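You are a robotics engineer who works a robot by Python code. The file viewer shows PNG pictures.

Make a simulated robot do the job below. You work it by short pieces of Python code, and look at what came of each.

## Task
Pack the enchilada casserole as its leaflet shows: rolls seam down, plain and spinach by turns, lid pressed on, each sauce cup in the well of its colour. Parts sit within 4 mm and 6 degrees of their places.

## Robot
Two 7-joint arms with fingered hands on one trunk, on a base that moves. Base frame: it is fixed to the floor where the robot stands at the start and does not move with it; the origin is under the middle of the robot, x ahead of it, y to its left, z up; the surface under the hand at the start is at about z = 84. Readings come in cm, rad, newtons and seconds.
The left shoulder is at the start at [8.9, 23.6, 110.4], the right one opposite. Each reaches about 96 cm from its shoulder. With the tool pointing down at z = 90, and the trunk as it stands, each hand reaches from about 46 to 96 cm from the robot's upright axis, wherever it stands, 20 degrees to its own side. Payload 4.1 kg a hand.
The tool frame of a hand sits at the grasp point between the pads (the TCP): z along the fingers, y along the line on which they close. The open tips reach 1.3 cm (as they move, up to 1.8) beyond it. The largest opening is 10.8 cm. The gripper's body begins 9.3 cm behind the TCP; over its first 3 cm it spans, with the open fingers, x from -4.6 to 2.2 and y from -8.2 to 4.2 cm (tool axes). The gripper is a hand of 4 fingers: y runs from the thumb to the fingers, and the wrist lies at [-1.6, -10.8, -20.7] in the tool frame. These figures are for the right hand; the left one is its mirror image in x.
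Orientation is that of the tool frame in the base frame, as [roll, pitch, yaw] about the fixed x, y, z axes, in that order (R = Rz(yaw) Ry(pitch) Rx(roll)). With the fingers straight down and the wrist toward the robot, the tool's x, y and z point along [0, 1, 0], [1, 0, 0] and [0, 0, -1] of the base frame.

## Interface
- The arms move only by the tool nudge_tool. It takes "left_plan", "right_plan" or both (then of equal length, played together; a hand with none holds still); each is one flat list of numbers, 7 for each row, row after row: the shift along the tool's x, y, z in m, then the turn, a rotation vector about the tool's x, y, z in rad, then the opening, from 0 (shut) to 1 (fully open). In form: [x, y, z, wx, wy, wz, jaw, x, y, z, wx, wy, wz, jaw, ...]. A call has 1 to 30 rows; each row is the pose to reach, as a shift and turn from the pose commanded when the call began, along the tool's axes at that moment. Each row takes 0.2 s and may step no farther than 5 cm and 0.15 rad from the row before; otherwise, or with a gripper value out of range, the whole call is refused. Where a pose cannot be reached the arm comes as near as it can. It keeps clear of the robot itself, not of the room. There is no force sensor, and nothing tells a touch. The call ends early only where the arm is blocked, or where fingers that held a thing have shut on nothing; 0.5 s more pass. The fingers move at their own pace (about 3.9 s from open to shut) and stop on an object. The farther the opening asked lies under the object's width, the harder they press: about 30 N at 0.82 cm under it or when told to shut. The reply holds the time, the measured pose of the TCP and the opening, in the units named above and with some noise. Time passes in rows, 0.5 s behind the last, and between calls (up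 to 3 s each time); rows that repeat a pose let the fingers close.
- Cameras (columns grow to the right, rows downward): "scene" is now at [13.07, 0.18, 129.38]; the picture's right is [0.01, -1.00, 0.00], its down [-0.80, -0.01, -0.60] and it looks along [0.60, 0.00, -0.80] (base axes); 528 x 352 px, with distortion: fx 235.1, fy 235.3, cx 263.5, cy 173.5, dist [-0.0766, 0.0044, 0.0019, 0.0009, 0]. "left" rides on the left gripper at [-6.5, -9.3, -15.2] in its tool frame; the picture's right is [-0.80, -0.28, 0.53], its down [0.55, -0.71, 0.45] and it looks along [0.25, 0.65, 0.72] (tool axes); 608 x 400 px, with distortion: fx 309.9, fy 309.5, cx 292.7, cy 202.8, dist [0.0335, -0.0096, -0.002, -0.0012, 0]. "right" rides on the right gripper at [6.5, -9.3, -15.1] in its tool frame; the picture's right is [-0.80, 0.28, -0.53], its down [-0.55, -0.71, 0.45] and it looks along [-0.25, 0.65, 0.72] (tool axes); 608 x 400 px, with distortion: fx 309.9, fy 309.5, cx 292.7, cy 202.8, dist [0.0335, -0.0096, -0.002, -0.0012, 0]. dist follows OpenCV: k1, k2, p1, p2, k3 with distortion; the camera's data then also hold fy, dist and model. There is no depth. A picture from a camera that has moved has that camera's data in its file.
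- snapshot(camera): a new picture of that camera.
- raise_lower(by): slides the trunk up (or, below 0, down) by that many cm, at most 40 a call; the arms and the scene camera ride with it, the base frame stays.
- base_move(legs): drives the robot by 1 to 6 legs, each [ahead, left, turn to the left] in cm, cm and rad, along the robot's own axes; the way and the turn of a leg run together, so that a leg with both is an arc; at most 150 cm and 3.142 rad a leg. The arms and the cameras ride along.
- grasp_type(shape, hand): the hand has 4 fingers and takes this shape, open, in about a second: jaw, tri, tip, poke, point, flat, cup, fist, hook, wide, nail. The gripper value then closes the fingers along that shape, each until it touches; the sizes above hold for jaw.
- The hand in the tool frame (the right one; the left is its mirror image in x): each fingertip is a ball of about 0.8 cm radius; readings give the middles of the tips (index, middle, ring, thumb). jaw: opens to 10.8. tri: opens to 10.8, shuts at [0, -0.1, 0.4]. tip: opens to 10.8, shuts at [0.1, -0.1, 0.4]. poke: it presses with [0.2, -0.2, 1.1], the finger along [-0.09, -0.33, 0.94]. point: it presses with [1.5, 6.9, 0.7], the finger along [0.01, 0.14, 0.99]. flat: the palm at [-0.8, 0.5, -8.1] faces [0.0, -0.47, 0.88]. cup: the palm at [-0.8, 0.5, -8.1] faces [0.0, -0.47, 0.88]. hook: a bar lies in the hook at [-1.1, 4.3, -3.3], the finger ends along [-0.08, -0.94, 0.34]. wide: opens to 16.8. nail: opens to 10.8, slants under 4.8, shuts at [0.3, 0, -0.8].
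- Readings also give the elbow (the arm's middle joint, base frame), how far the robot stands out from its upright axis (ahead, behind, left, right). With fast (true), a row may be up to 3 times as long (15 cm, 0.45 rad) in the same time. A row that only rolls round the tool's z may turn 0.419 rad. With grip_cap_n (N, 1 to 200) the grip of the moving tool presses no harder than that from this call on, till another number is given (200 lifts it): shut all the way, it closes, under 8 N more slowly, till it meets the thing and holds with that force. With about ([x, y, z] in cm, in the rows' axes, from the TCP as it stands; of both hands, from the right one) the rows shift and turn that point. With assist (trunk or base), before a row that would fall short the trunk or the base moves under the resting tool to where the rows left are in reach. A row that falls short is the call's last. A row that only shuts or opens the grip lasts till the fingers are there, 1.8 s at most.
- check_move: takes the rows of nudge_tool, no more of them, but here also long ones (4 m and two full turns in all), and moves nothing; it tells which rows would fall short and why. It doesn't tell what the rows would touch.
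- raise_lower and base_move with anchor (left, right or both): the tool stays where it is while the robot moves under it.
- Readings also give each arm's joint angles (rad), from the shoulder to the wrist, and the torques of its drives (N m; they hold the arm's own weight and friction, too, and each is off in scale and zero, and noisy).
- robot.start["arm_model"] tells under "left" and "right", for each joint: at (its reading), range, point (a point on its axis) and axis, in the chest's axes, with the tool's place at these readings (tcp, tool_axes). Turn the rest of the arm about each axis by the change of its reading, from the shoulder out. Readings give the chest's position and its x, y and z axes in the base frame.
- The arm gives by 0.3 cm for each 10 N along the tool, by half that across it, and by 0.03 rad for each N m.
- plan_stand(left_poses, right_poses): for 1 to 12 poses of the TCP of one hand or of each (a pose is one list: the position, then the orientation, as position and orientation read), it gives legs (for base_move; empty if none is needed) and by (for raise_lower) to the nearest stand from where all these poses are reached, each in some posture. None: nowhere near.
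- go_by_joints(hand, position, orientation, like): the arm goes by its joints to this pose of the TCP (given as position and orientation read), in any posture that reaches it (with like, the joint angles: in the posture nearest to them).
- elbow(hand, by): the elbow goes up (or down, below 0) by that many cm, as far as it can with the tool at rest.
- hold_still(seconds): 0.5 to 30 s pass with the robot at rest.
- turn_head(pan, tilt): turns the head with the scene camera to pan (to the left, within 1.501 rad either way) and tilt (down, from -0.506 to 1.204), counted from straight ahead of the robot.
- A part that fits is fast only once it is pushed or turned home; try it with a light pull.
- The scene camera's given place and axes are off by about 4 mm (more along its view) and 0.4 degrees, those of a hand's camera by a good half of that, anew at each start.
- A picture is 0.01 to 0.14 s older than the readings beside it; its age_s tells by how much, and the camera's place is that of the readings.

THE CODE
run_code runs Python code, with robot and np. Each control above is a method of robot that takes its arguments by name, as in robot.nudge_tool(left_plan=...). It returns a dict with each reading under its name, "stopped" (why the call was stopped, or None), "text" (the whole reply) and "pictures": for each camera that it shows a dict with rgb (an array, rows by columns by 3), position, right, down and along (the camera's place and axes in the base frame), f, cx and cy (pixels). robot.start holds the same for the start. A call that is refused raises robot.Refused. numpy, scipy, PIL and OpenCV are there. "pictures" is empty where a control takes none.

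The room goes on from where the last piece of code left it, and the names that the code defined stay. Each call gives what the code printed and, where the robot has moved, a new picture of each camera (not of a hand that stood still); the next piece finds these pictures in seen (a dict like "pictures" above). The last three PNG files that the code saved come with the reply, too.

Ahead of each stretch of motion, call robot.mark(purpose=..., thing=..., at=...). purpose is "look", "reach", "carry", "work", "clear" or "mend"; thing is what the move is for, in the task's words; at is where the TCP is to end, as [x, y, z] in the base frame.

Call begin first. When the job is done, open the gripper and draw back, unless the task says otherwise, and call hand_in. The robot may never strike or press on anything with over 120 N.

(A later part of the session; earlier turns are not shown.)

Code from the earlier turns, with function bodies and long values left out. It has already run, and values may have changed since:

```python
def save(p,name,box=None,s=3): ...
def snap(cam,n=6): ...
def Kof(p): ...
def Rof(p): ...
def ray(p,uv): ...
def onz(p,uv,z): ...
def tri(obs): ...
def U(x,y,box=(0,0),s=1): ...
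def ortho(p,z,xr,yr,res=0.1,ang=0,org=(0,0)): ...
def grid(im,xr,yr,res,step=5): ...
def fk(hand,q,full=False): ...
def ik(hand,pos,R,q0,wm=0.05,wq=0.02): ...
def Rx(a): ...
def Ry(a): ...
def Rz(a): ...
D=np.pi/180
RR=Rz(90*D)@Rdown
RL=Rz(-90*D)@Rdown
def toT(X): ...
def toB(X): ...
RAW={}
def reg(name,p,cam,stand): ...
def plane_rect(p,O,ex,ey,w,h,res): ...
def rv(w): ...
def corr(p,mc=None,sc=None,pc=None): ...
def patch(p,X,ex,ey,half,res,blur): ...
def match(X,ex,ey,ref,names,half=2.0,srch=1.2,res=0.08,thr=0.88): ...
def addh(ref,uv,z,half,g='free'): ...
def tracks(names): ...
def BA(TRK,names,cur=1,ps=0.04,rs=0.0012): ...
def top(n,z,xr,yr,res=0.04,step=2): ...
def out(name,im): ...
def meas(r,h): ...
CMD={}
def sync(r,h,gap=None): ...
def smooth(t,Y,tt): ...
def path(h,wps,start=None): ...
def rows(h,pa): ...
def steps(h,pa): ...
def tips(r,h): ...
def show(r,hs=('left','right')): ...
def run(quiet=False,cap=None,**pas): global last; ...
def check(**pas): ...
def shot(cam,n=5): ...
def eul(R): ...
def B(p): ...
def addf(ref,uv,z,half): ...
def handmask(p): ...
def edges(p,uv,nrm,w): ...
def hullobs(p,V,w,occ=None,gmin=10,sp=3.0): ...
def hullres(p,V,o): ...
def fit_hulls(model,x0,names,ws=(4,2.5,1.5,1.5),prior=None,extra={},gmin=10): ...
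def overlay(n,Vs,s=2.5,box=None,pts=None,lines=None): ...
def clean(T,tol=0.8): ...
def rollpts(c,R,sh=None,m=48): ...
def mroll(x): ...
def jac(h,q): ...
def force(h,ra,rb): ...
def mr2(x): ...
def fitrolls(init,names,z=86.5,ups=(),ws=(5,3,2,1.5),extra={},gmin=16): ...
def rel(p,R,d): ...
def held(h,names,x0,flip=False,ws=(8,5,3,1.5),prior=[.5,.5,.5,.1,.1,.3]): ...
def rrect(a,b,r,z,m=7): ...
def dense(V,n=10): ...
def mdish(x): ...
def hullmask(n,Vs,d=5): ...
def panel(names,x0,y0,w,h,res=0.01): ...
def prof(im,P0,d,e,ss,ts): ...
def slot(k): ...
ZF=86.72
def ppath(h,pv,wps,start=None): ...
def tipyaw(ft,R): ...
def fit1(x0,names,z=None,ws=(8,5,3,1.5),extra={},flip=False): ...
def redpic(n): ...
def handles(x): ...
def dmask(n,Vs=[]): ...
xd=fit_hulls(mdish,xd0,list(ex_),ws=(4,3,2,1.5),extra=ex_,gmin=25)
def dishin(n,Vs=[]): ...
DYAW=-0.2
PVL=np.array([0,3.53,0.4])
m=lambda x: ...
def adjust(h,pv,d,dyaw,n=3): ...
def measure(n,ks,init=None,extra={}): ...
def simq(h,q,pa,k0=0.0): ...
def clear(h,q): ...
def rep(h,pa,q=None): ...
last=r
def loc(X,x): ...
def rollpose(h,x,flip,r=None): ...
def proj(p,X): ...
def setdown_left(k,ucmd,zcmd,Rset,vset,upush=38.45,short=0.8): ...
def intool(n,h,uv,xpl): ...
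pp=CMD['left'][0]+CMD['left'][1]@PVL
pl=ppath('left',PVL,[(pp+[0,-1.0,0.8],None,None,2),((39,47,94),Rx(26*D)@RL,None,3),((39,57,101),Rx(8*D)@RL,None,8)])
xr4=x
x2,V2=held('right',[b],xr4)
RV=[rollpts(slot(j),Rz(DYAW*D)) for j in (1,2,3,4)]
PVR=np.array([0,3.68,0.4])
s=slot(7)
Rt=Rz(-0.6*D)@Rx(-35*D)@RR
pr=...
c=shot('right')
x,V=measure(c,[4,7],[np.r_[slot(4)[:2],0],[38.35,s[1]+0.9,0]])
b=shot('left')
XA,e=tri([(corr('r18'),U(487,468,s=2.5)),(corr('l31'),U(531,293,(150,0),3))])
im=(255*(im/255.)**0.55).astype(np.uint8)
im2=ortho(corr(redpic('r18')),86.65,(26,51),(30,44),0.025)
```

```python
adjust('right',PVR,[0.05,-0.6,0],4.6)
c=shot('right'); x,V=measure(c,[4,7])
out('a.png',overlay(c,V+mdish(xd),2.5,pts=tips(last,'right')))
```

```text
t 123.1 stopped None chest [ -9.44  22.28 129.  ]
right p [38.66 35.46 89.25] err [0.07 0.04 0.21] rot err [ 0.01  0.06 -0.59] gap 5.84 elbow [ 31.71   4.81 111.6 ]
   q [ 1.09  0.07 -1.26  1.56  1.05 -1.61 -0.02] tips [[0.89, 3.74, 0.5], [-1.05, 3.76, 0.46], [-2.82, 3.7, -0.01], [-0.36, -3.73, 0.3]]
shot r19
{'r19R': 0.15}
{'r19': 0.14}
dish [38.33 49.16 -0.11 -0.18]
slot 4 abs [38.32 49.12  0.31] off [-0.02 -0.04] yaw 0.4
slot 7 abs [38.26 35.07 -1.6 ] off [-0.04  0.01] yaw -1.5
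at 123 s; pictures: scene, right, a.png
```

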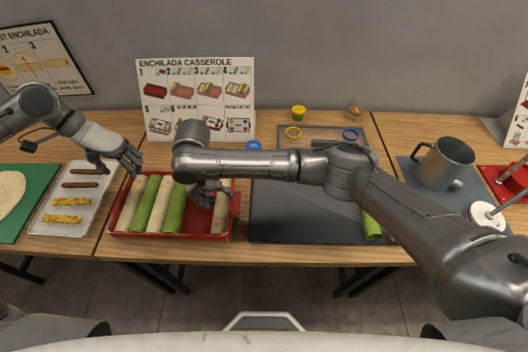

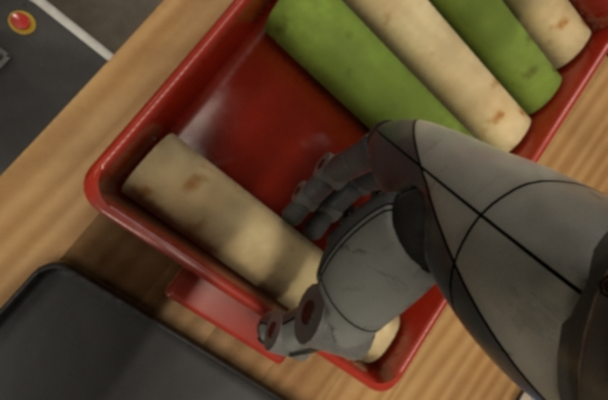

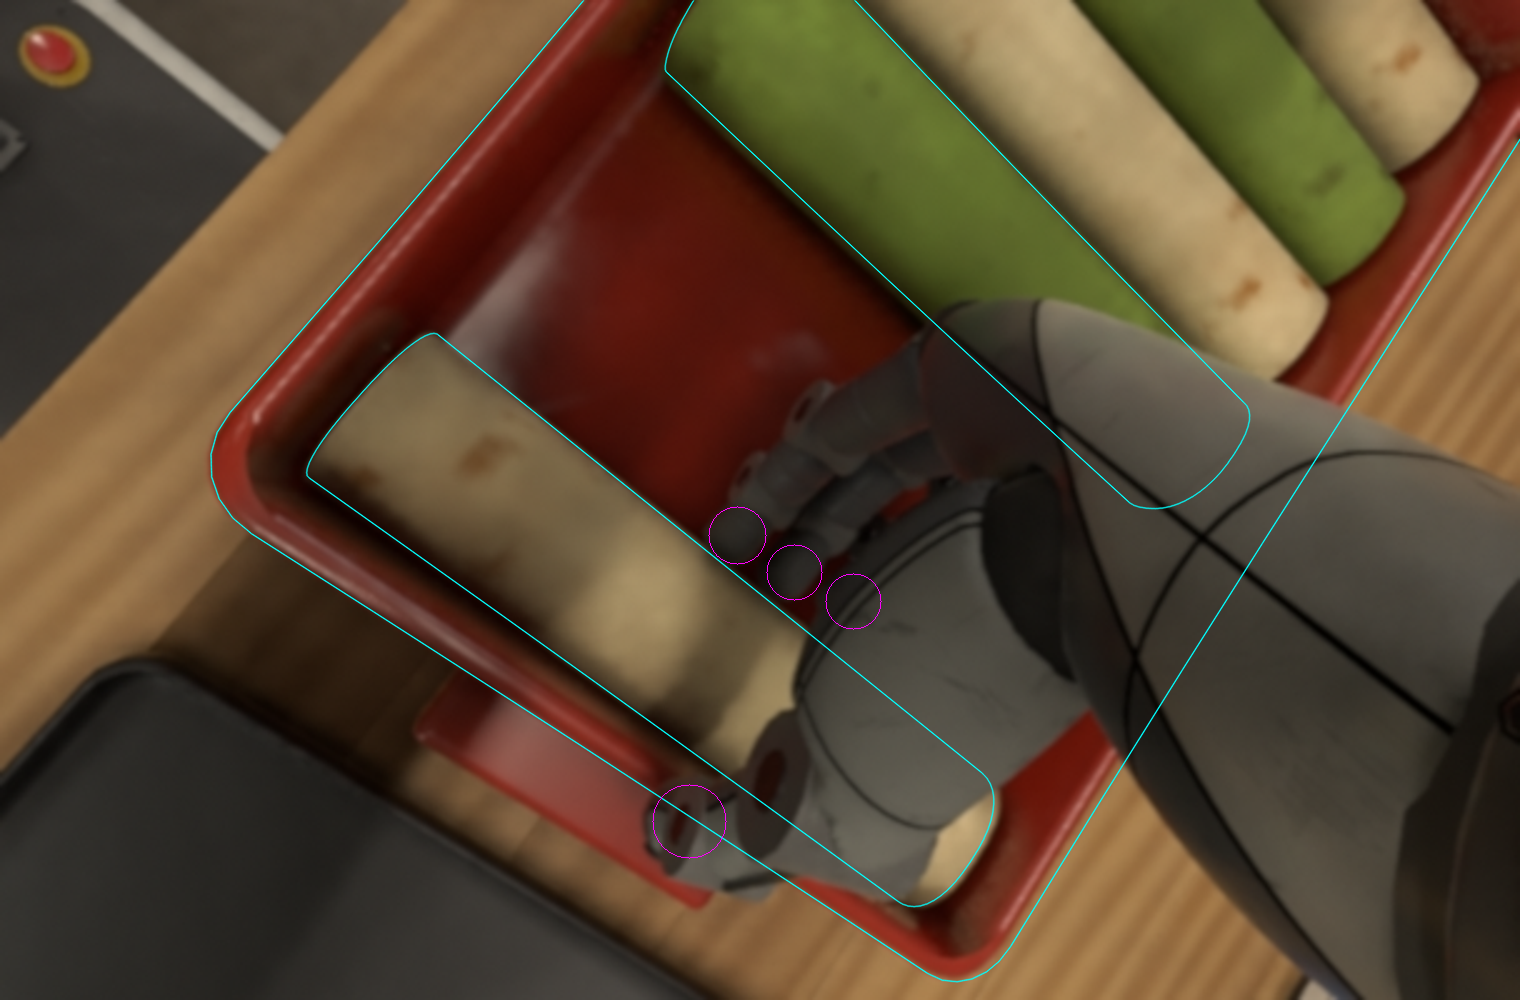

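```python
adjust('right',PVR,[0,-0.1,0],1.6,2)
c=shot('right'); x,V=measure(c,[4,7])
pp=CMD['right'][0]+CMD['right'][1]@PVR
R7=np.array([36.8,-16.2,86.5]); Y7=Rz(-1.6*D)
pr=ppath('right',PVR,[(pp+[0,1.0,0.7],None,None,2),((38,37,95),Rx(-28*D)@RR,None,4),((36,6,108),RR,None,8),((36,-24,116),RR,5.6,10)])
pl=path('left',[(None,None,None,3),((37.5,22,98),RL,None,11),((36.3,-16.2,92.5),Y7@RL,5.3,10)])
print(steps('right',pr),steps('left',pl)); rep('right',pr); rep('left',pl)
check(left=path('left',[((37.5,22,98),RL,None,11),((36.3,-16.2,92.5),Y7@RL,5.3,10),((36.3,-16.2,86.5),None,5.3,4)]),right=pr+[pr[-1]])
```

```text
t 123.8 stopped None chest [ -9.43  22.28 129.  ]
right p [38.72 35.49 89.21] err [0.04 0.16 0.17] rot err [-0.18  0.21 -0.24] gap 5.78 elbow [ 31.93   4.82 112.03]
   q [ 1.1   0.07 -1.26  1.56  1.06 -1.61 -0.05] tips [[0.89, 3.7, 0.38], [-1.05, 3.76, 0.46], [-2.82, 3.7, -0.01], [-0.36, -3.73, 0.3]]
shot r20
{'r20R': 0.15}
{'r20': 0.11}
dish [38.33 49.24 -0.11 -0.13]
slot 4 abs [38.31 49.2   0.3 ] off [-0.02 -0.04] yaw 0.4
slot 7 abs [38.25 35.04 -0.37] off [-0.05 -0.11] yaw -0.3
(24, np.float64(5.13), 0.082) (24, np.float64(4.94), 0.018)
  right q [ 0.28  1.59  0.03  1.76  2.28 -1.64 -1.17] elbow [  3.5  -39.79 131.56] margin 0.13 err 0.000 clear 16.2
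  left q [ 1.15 -0.26 -1.17  1.18  1.01 -1.02 -0.07] elbow [ 27.75  27.26 112.85] margin 0.14 err 0.000 clear 12.2
left (25, np.float64(5.11), 0.016)
right (25, np.float64(5.13), 0.082)
every row is in reach
left fingertips at the last pose, as now bent (base frame): [[26.4, -30.7, 86.2], [28.0, -31.3, 86.1], [29.7, -32.1, 86.4], [30.0, -24.6, 86.2]]
right fingertips at the last pose, as now bent (base frame): [[24.7, -34.5, 116.0], [26.5, -35.2, 115.9], [28.2, -35.8, 116.4], [23.3, -41.9, 116.1]]
at 124 s; pictures: scene
```

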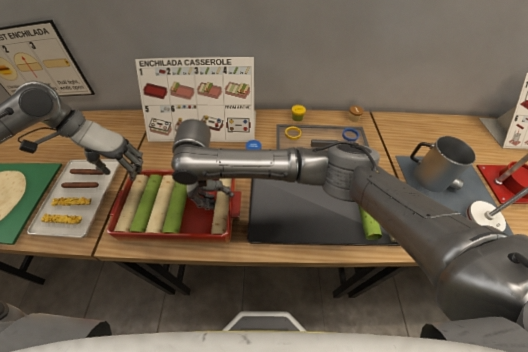

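```python
pr=ppath('right',PVR,[(pp+[0,1.0,0.7],None,None,2),((38,37,95),Rx(-28*D)@RR,None,4),((36,6,105),RR,None,9),((36,-25,110),RR,5.6,11)])
pl=path('left',[(None,None,None,4),((37.5,22,98),RL,None,11),((36.3,-16.2,92.5),Y7@RL,5.3,11)])
print(steps('right',pr),steps('left',pl)); print(np.array([a[0][1]-b[0][1] for a,b in zip(pl,pr)]))
robot.mark(purpose='reach',thing='plain roll',at=B((36.3,-16.2,86.6)))
run(left=pl,right=pr); print(tips(last,'left'))
b=shot('left'); x,V=fitrolls([[36.8,-16.2,-2.7],[38.1,-8.8,-1]],[b],ups=(1,)); print(x)
out('a.png',overlay(b,V,2.5,pts=tips(last,'left')))
a=shot('scene'); save(RAW[a],'b.png',(90,150,260,255),8)
```

```text
(26, np.float64(4.45), 0.073) (26, np.float64(4.68), 0.018)
[24.54 24.11 24.32 24.86 25.01 24.19 23.07 22.24 21.62 21.16 20.82 20.54 20.28 20.01 19.68 19.22 18.6  17.86 17.05 16.2  15.35 14.54 13.81 13.19
 12.74 12.48]
t 130.2 stopped None chest [ -9.51  21.69 129.12]
left p [ 36.31 -16.38  92.64] err [ 0.01 -0.18  0.14] rot err [-0.03  0.12  0.34] gap 5.36 elbow [ 30.72  28.09 117.38]
   q [ 1.31 -0.18 -1.38  1.22  1.18 -0.83  0.07] tips [[-0.78, 3.37, 0.44], [0.83, 3.44, 0.43], [2.84, 3.49, 0.08], [0.3, -3.53, 0.35]]
right p [ 36.01 -28.82 110.42] err [ 0.01 -0.14  0.02] rot err [ 0.03  0.23 -0.26] gap 5.71 elbow [  3.43 -39.84 126.77]
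   q [ 0.19  1.48  0.07  1.78  2.15 -1.62 -1.2 ] tips [[0.77, 3.56, 0.45], [-1.05, 3.6, 0.35], [-2.82, 3.7, -0.01], [-0.36, -3.73, 0.3]]
[[ 35.46 -19.73  92.2 ]
 [ 37.07 -19.84  92.21]
 [ 39.07 -19.93  92.56]
 [ 36.69 -12.86  92.29]]
shot l32
{'l32': 0.18}
[[ 36.97 -16.24  -2.88]
 [ 38.45  -8.86  -1.27]]
shot sc17
at 130 s; pictures: scene, right, left, a.png, b.png
```

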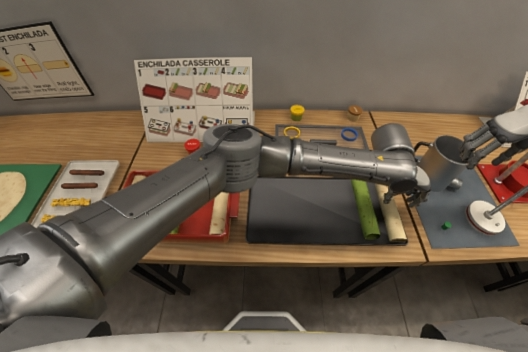

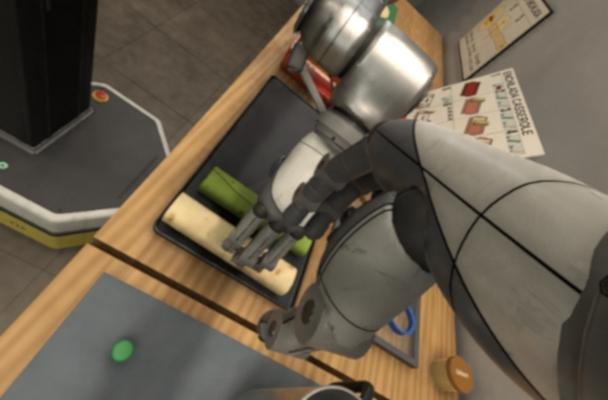

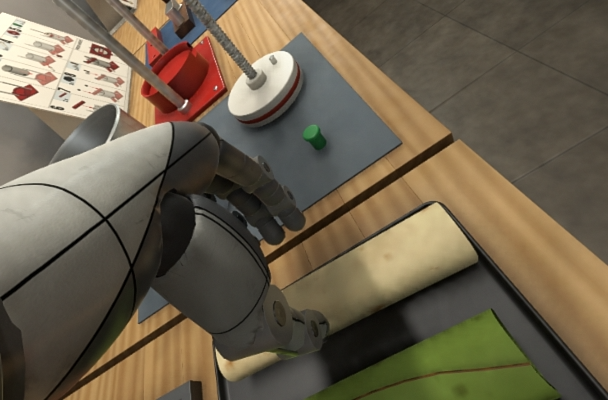

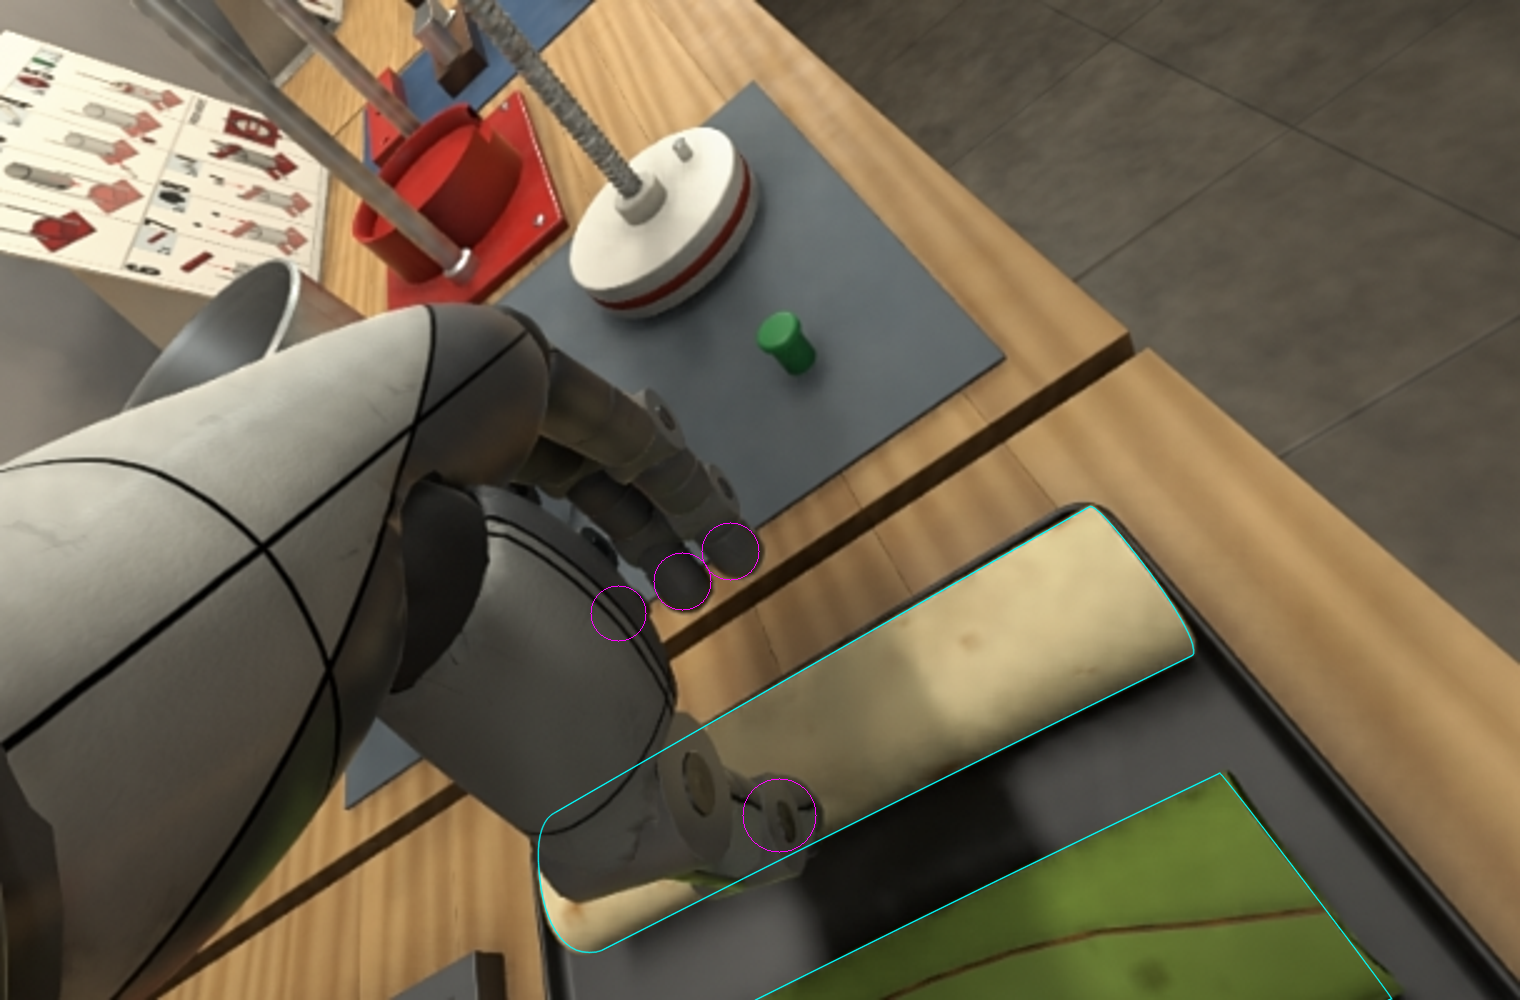

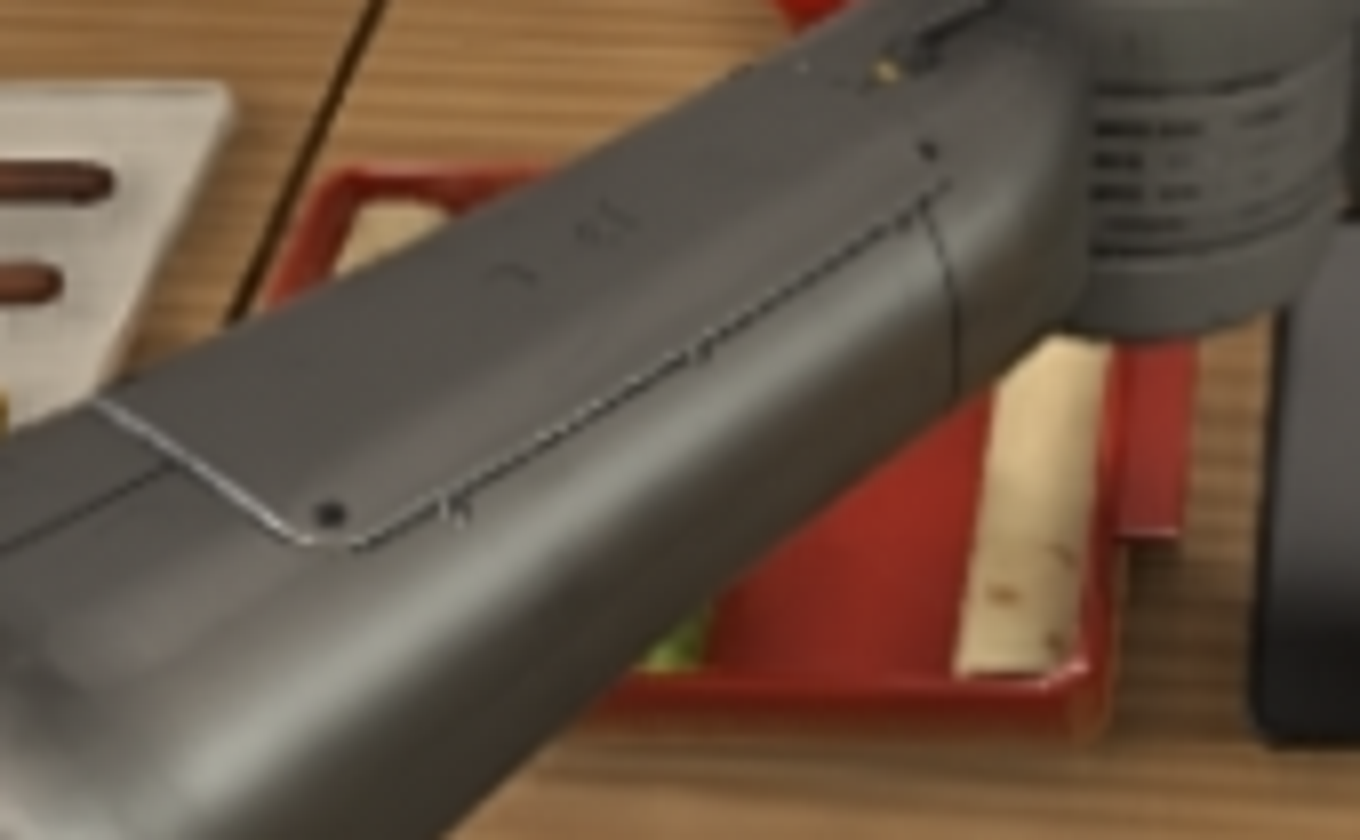

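```python
g=np.array([36.4,-16.05,86.55]); Rg=Rz(-2.0*D)@Rx(-7*D)@RL
run(left=path('left',[(g+[0,0,3],Rg,None,3),(g,None,None,4)])); print(tips(last,'left'))
assert meas(last,'left')[0][2]<86.85
run(left=path('left',[(None,None,0,1)]),cap=10)
robot.mark(purpose='carry',thing='plain roll',at=B((37.8,42.5,87.2)))
run(left=path('left',[(g+[0,0.1,1.5],None,None,2),(g+[0,0.6,6.0],None,None,3)]))
b=shot('left'); x,V=held('left',[b],[0.6,0.1,-0.1,-0.8,0,7]); print(x); XH5=x
out('a.png',overlay(b,V,2.5,pts=tips(last,'left')))
```

```text
t 132.0 stopped None chest [ -9.51  21.69 129.09]
left p [ 36.24 -16.15  86.73] err [-0.16 -0.1   0.18] rot err [ 0.03 -0.12  0.11] gap 5.29 elbow [ 30.84  29.5  116.34]
   q [ 1.3  -0.15 -1.59  1.19  1.22 -0.5   0.09] tips [[-0.78, 3.37, 0.44], [0.83, 3.44, 0.43], [2.84, 3.49, 0.08], [0.3, -3.53, 0.35]]
[[ 35.35 -19.52  86.7 ]
 [ 36.95 -19.64  86.72]
 [ 38.96 -19.72  87.08]
 [ 36.65 -12.7   85.96]]
t 133.3 stopped None chest [ -9.5   21.69 129.09]
left p [ 36.25 -16.15  86.7 ] err [-0.15 -0.1   0.15] rot err [ 0.03 -0.12  0.11] gap 4.22 elbow [ 30.84  29.5  116.34]
   q [ 1.3  -0.15 -1.59  1.19  1.22 -0.5   0.09] tips [[-0.76, 2.85, 0.37], [0.85, 2.88, 0.43], [2.81, 2.95, 0.05], [0.17, -3.0, 0.3]]
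t 134.8 stopped None chest [ -9.48  21.7  129.11]
left p [ 36.37 -15.63  92.57] err [-0.03 -0.18  0.02] rot err [ 0.03 -0.12  0.11] gap 4.26 elbow [ 33.39  30.78 121.07]
   q [ 1.42 -0.07 -1.58  1.34  1.22 -0.52  0.23] tips [[-0.76, 2.85, 0.37], [0.85, 2.88, 0.43], [2.81, 2.95, 0.05], [0.17, -3.0, 0.3]]
shot l33
{'l33': 0.1}
[ 0.51  0.1  -0.26  0.04  0.32  5.99]
at 135 s; pictures: scene, left, a.png
```

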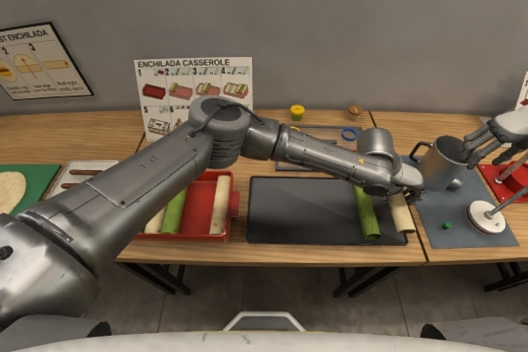

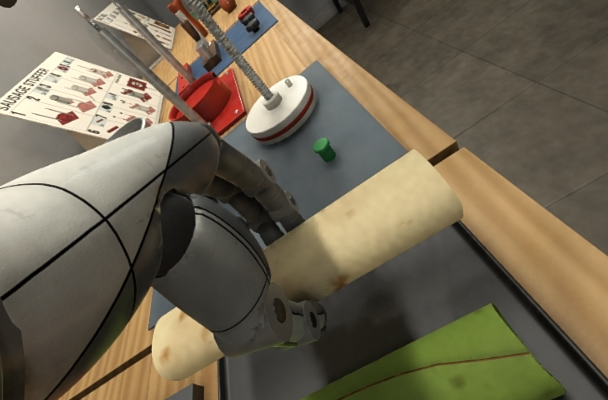

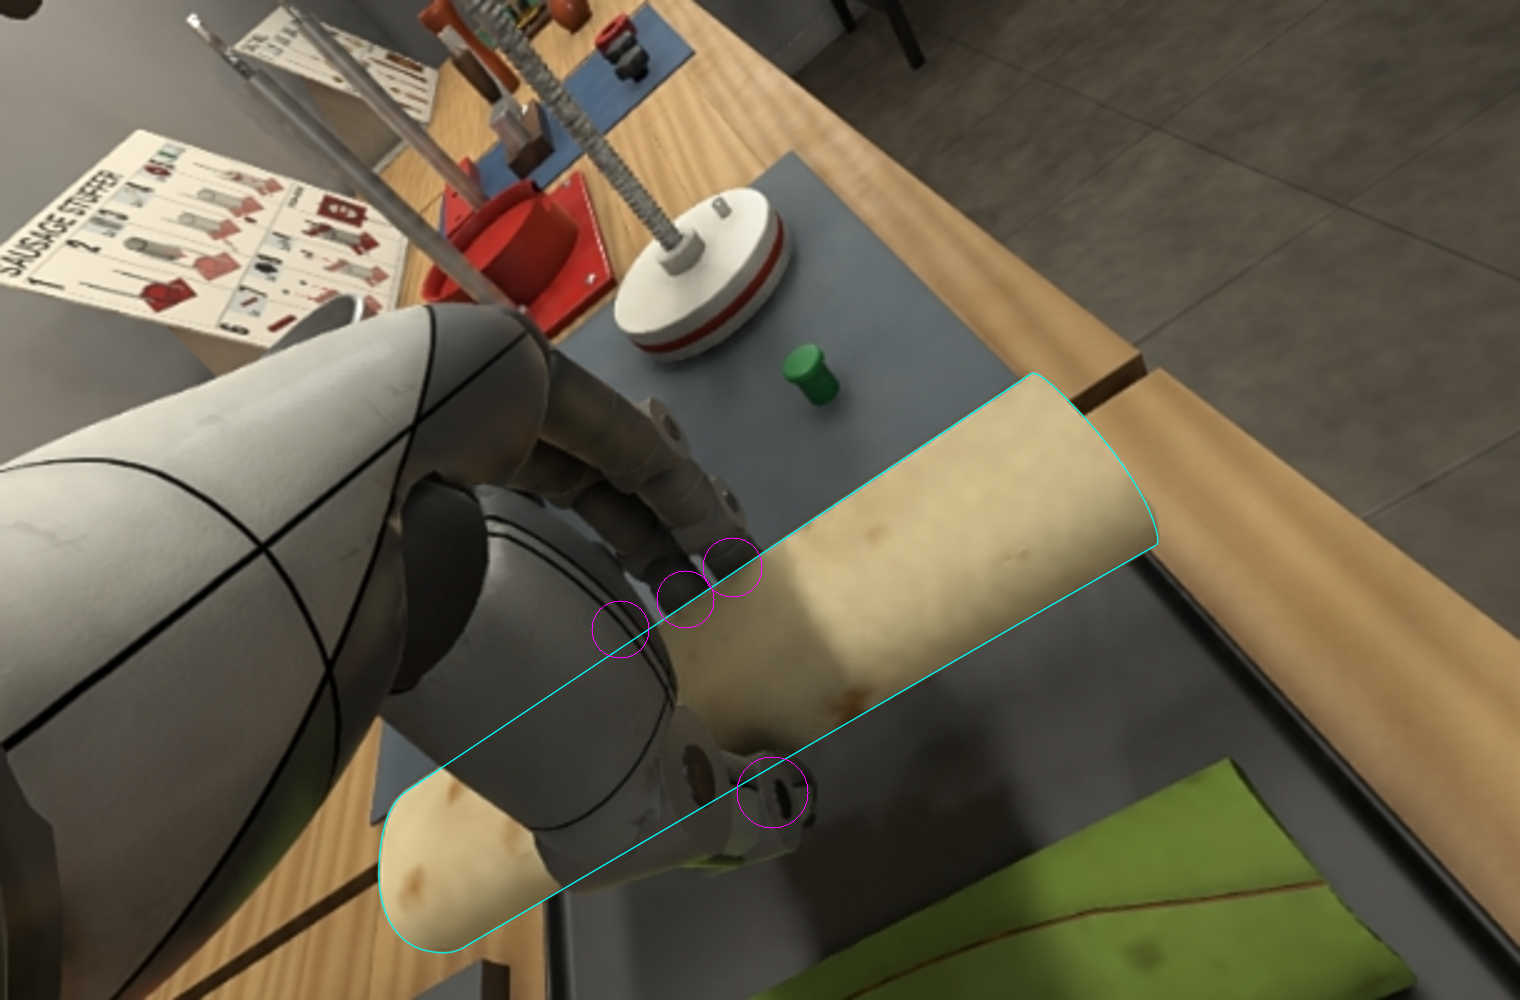

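```python
R5s=Rz(-0.3*D)@Rx(-7*D)@RL
pl=path('left',[((37.3,12,95.5),None,None,8),((37.85,42.55,92.5),R5s,None,9)])
pr=path('right',[(None,None,None,3),((36.45,-8.65,93),Rz(-2.2*D)@RR,5.5,14)])
print(steps('left',pl)); rep('left',pl); rep('right',pr)
run(left=pl,right=pr)
b=shot('left'); x,V=held('left',[b],XH5); print(x,V[0].mean(0)); XH5=x; print(tips(last,'left'))
x2,V2=measure(b,[4,7],extra={b:hullmask(b,V)})
out('a.png',overlay(b,V+V2,2.5,pts=tips(last,'left')))
```

```text
(17, np.float64(4.34), 0.005)
  left q [ 1.24  1.3  -1.67  2.15  2.03 -0.46 -0.95] elbow [ 20.88  77.05 132.23] margin 0.28 err 0.000 clear 16.8
  right q [ 0.25  1.16 -0.37  2.15  1.65 -1.24 -0.83] elbow [  6.94 -36.   114.34] margin 0.37 err 0.000 clear 12.9
t 139.4 stopped None chest [ -9.54  22.11 129.63]
left p [37.62 42.44 92.42] err [-0.23 -0.11 -0.08] rot err [ 0.03 -0.06  0.19] gap 4.06 elbow [ 21.17  77.14 131.83]
   q [ 1.23  1.29 -1.68  2.15  2.01 -0.44 -0.96] tips [[-0.95, 2.74, 0.4], [0.85, 2.88, 0.43], [2.81, 2.95, 0.05], [0.17, -3.0, 0.3]]
right p [36.29 -8.72 93.08] err [-0.16 -0.07  0.08] rot err [ 0.28  0.33 -0.07] gap 5.63 elbow [  6.49 -35.35 113.29]
   q [ 0.23  1.12 -0.35  2.13  1.62 -1.26 -0.84] tips [[0.77, 3.56, 0.45], [-1.05, 3.6, 0.35], [-2.82, 3.6, -0.02], [-0.28, -3.62, 0.29]]
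shot l34
{'l34': 0.16}
[ 0.73  0.07 -0.05 -0.5   0.39  5.96] [38.35 42.5  92.37]
[[36.67 39.67 92.35]
 [38.47 39.53 92.34]
 [40.43 39.5  92.73]
 [37.8  45.38 91.76]]
{'l34R': 0.06}
{'l34': 0.1}
dish [38.42 48.9  -0.04  0.02]
slot 4 abs [38.48 49.19  0.33] off [0.05 0.28] yaw 0.4
slot 7 abs [38.38 35.03 -0.28] off [-0.04  0.23] yaw -0.2
at 139 s; pictures: scene, right, left, a.png
```

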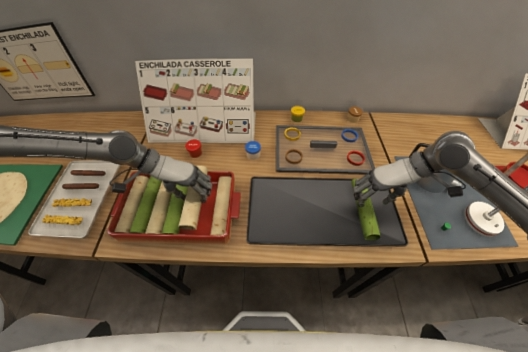

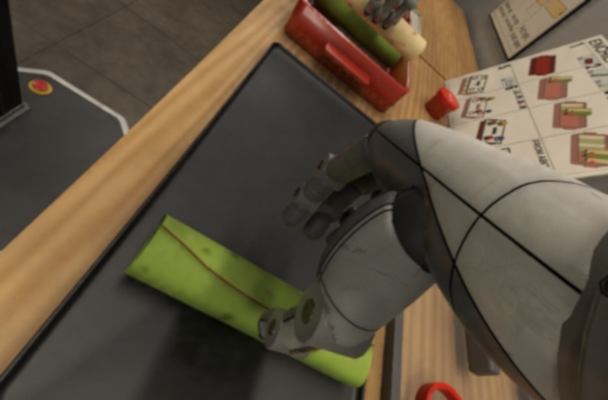

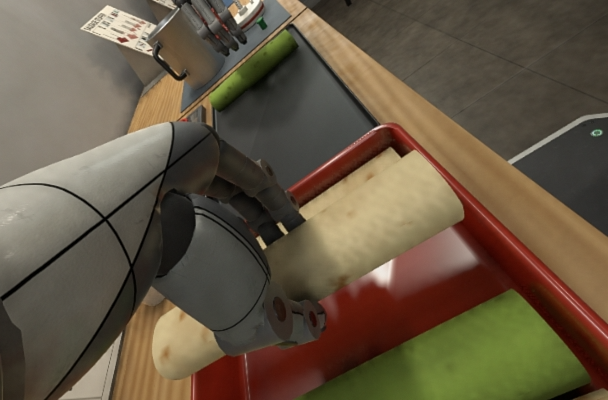

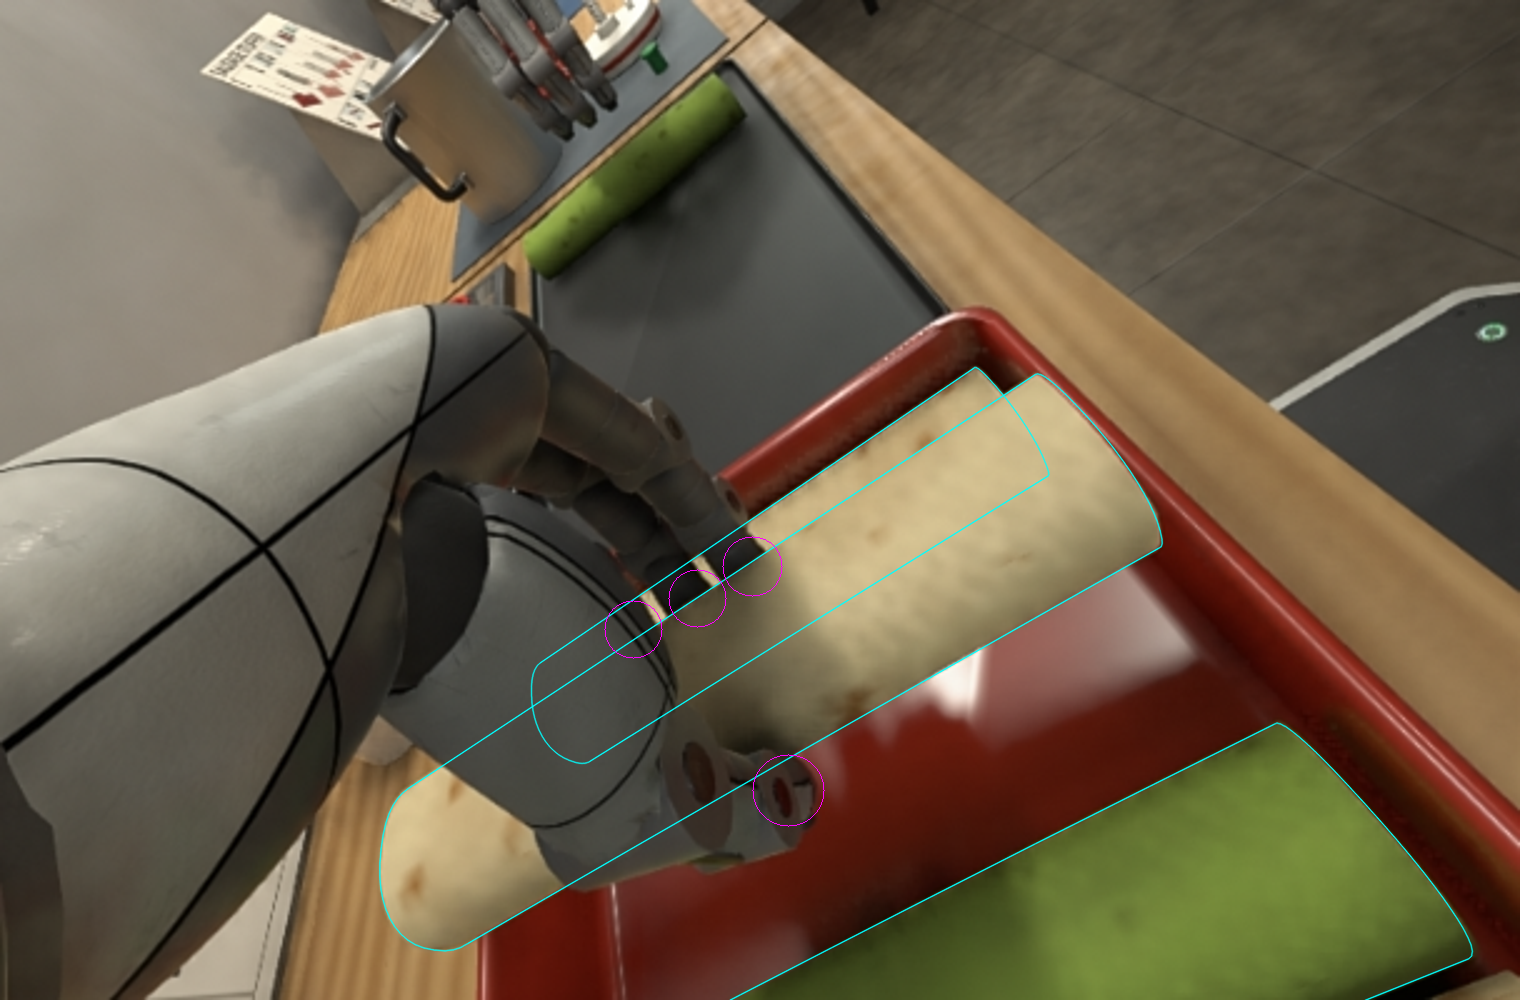

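```python
run(left=path('left',[((37.85,42.52,89.3),Rz(0.1*D)@Rx(-6.5*D)@RL,None,3),((37.85,42.5,87.2),None,None,4),(None,None,4.9,1)])); print(tips(last,'left'))
b=shot('left'); x,V=fit1([38.35,42.45,0,0],[b]); print(x)
x2,V2=measure(b,[4,7],extra={b:hullmask(b,V)})
out('a.png',overlay(b,V+V2,2.5,pts=tips(last,'left')))
a=shot('scene'); save(RAW[a],'b.png',(90,150,260,255),8)
```

```text
t 142.1 stopped None chest [ -9.55  22.1  129.68]
left p [37.71 42.28 87.11] err [-0.14 -0.22 -0.09] rot err [-0.07  0.06  0.13] gap 4.88 elbow [ 22.65  76.14 128.92]
   q [ 1.16  1.21 -1.72  2.07  1.97 -0.37 -0.99] tips [[-0.87, 3.18, 0.42], [0.87, 3.27, 0.4], [2.84, 3.35, 0.09], [0.28, -3.33, 0.32]]
[[36.86 39.07 87.06]
 [38.6  38.99 87.09]
 [40.57 38.95 87.4 ]
 [37.98 45.55 86.41]]
shot l35
{'l35': 0.11}
[38.21 42.3  -0.27 -1.96]
Traceback (most recent call last):
  File "code39", line 8, in measure
    dd=dishin(n); x,V=fitrolls(init,[n],z=ZF+dd[3],extra=extra,gmin=12)
  File "code32", line 20, in dishin
    return fit_hulls(lambda y:mdish(np.r_[y[:3],xd[3:6],xd[6]+y[3],xd[7]]),np.r_[xd[:3],0],[redpic(n)],ws=(6,4,2,1.5),extra={n+'R':dmask(n,Vs)},gmin=25,prior=np.array([.5,.5,.5,3]))
  File "code14", line 57, in fit_hulls
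    x=least_squares(f,x).x
      ~~~~~~~~~~~~~^^^^^
  File "code14", line 54, in f
    Vs=model(y); r=np.concatenate([hullres(p,Vs[k],o) for p,k,o in O])
                   ~~~~~~~~~~~~~~^^^^^^^^^^^^^^^^^^^^^^^^^^^^^^^^^^^^^
ValueError: need at least one array to concatenate
at 142 s; pictures: scene, left
```

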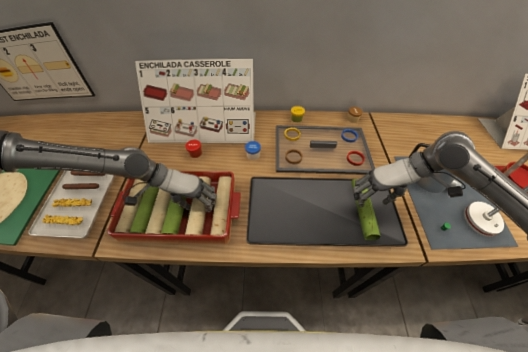

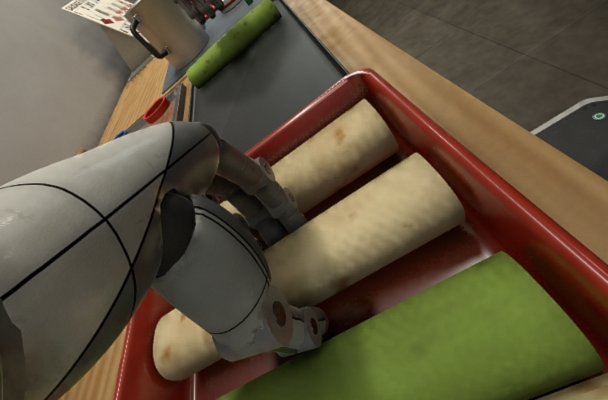

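```python
print(fitrolls([[38.4,49.2,0.3],[38.3,35.03,-0.3]],[b],z=ZF,extra={b:hullmask(b,V)},gmin=12)[0])
PV5=np.array([0,3.24,0.4]); off=np.array([0.15,0.2,0.08])
robot.mark(purpose='work',thing='plain roll',at=B((38.3,44.6,88.6)))
pa=ppath('left',PV5,[(np.array([38.05,39.3,88.3])+off,Rz(0.5*D)@Rx(15*D)@RL,None,4),(np.array([38.25,40.1,87.6])+off,Rz(0.8*D)@Rx(24*D)@RL,None,2),(np.array([38.3,40.7,86.7])+off,Rz(1.0*D)@Rx(28*D)@RL,None,3)])
print(steps('left',pa)); print(np.array([np.r_[(p+R@[0.3,-3.33,0.3])[1:],(p+R@PV5)[1:],(p+R@[1,4.95,-.85])[1:]] for p,R,g in pa])-np.tile(off[1:],3)); rep('left',pa)
run(left=pa); print(tips(last,'left'))
b=shot('left'); x,V=measure(b,[4,5,7],[[38.4,49.2,0.3],[38.25,43.75,0],[38.3,35.03,-0.3]])
print(fit1(np.r_[x[1],0],[b])[0])
out('a.png',overlay(b,V,2.5,pts=tips(last,'left')))
```

```text
{'l35': 0.12}
[[38.39 49.27 -0.34]
 [38.26 35.07 -0.3 ]]
(9, np.float64(0.73), 0.112)
[[45.62 87.19 39.05 87.42 37.41 88.76]
 [45.66 88.25 39.11 87.82 37.34 88.99]
 [45.66 89.32 39.19 88.16 37.31 89.12]
 [45.62 90.1  39.3  88.3  37.33 89.06]
 [45.8  90.39 39.66 88.03 37.64 88.61]
 [46.06 90.36 40.1  87.6  38.04 88.05]
 [46.24 90.2  40.37 87.23 38.31 87.61]
 [46.39 90.   40.6  86.88 38.52 87.2 ]
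 [46.46 89.87 40.7  86.7  38.62 87.  ]]
  left q [ 1.44  1.02 -1.97  2.19  1.21 -0.78 -0.01] elbow [ 29.33  69.01 133.12] margin 0.31 err 0.000 clear 13.0
t 144.4 stopped None chest [ -9.62  22.16 129.79]
left p [38.14 43.47 88.71] err [-0.26 -0.11  0.06] rot err [-0.53  0.22  0.09] gap 4.9 elbow [ 29.9   67.99 134.33]
   q [ 1.48  1.   -2.05  2.17  1.19 -0.71  0.01] tips [[-0.87, 3.18, 0.42], [1.06, 3.07, 0.43], [2.84, 3.35, 0.09], [0.28, -3.33, 0.32]]
[[37.32 40.82 86.87]
 [39.24 40.96 86.91]
 [41.03 40.59 87.07]
 [38.37 46.57 89.96]]
shot l36
{'l36R': 0.08}
{'l36': 0.26}
dish [38.48 49.27 -0.13 -0.05]
slot 4 abs [38.52 49.35 -0.63] off [0.05 0.08] yaw -0.5
slot 5 abs [38.43 43.85  2.14] off [-0.03 -0.72] yaw 2.3
slot 7 abs [38.41 35.23 -0.2 ] off [-0.03  0.06] yaw -0.1
{'l36': 0.18}
[38.43 43.85  2.12 -1.3 ]
at 144 s; pictures: scene, left, a.png
```

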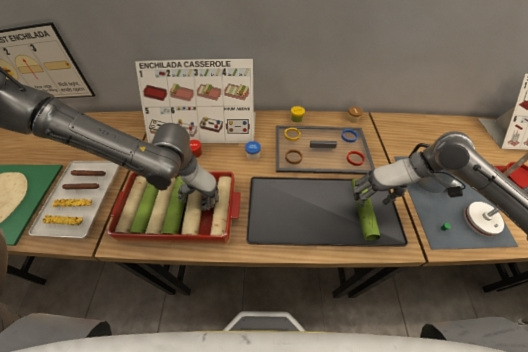

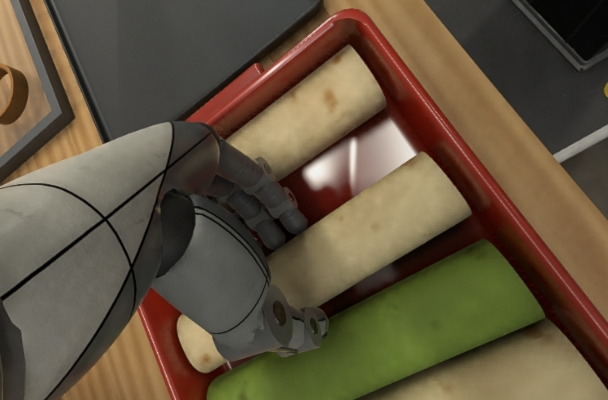

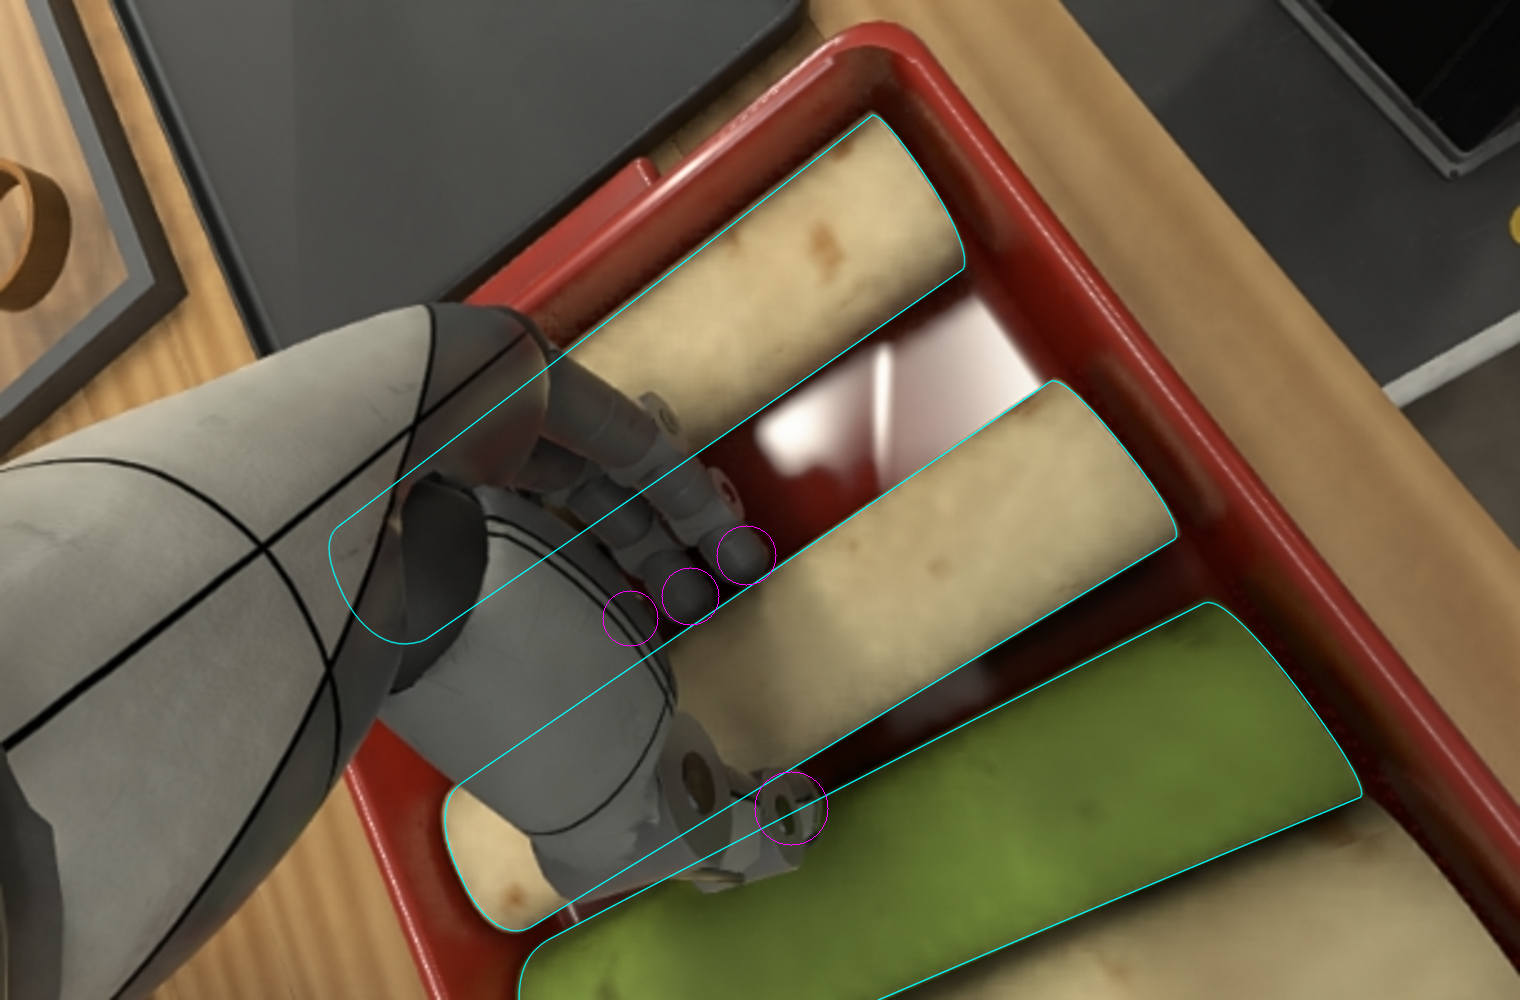

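```python
import inspect
robot.mark(purpose='carry',thing='plain roll (fifth from the left)',at=B(CMD['left'][0]+[0,0.85,0]))
adjust('left',PV5,[0,0.8,0],-2.5)
b=shot('left'); x,V=measure(b,[4,5,7],init=[np.r_[slot(4)[:2],0],np.r_[38.4,44.6,0],np.r_[slot(7)[:2],0]])
out('a.png',overlay(b,V,2))
```

```text
t 145.4 stopped None chest [ -9.61  22.16 129.78]
left p [38.37 44.16 88.57] err [-0.15 -0.22 -0.08] rot err [-0.24 -0.22  0.01] gap 4.96 elbow [ 29.69  68.39 134.56]
   q [ 1.48  1.01 -2.06  2.17  1.19 -0.7  -0.04] tips [[-0.87, 3.18, 0.42], [1.03, 3.2, 0.46], [2.84, 3.35, 0.09], [0.28, -3.33, 0.32]]
shot l37
{'l37R': 0.08}
{'l37': 0.22}
dish [38.26 49.29 -0.18 -0.  ]
slot 4 abs [38.31 49.41 -0.46] off [0.05 0.12] yaw -0.3
slot 5 abs [38.22 44.59  0.62] off [-0.03  0.  ] yaw 0.8
slot 7 abs [38.18 35.29 -0.28] off [-0.04  0.1 ] yaw -0.1
at 145 s; pictures: scene, left, a.png
```

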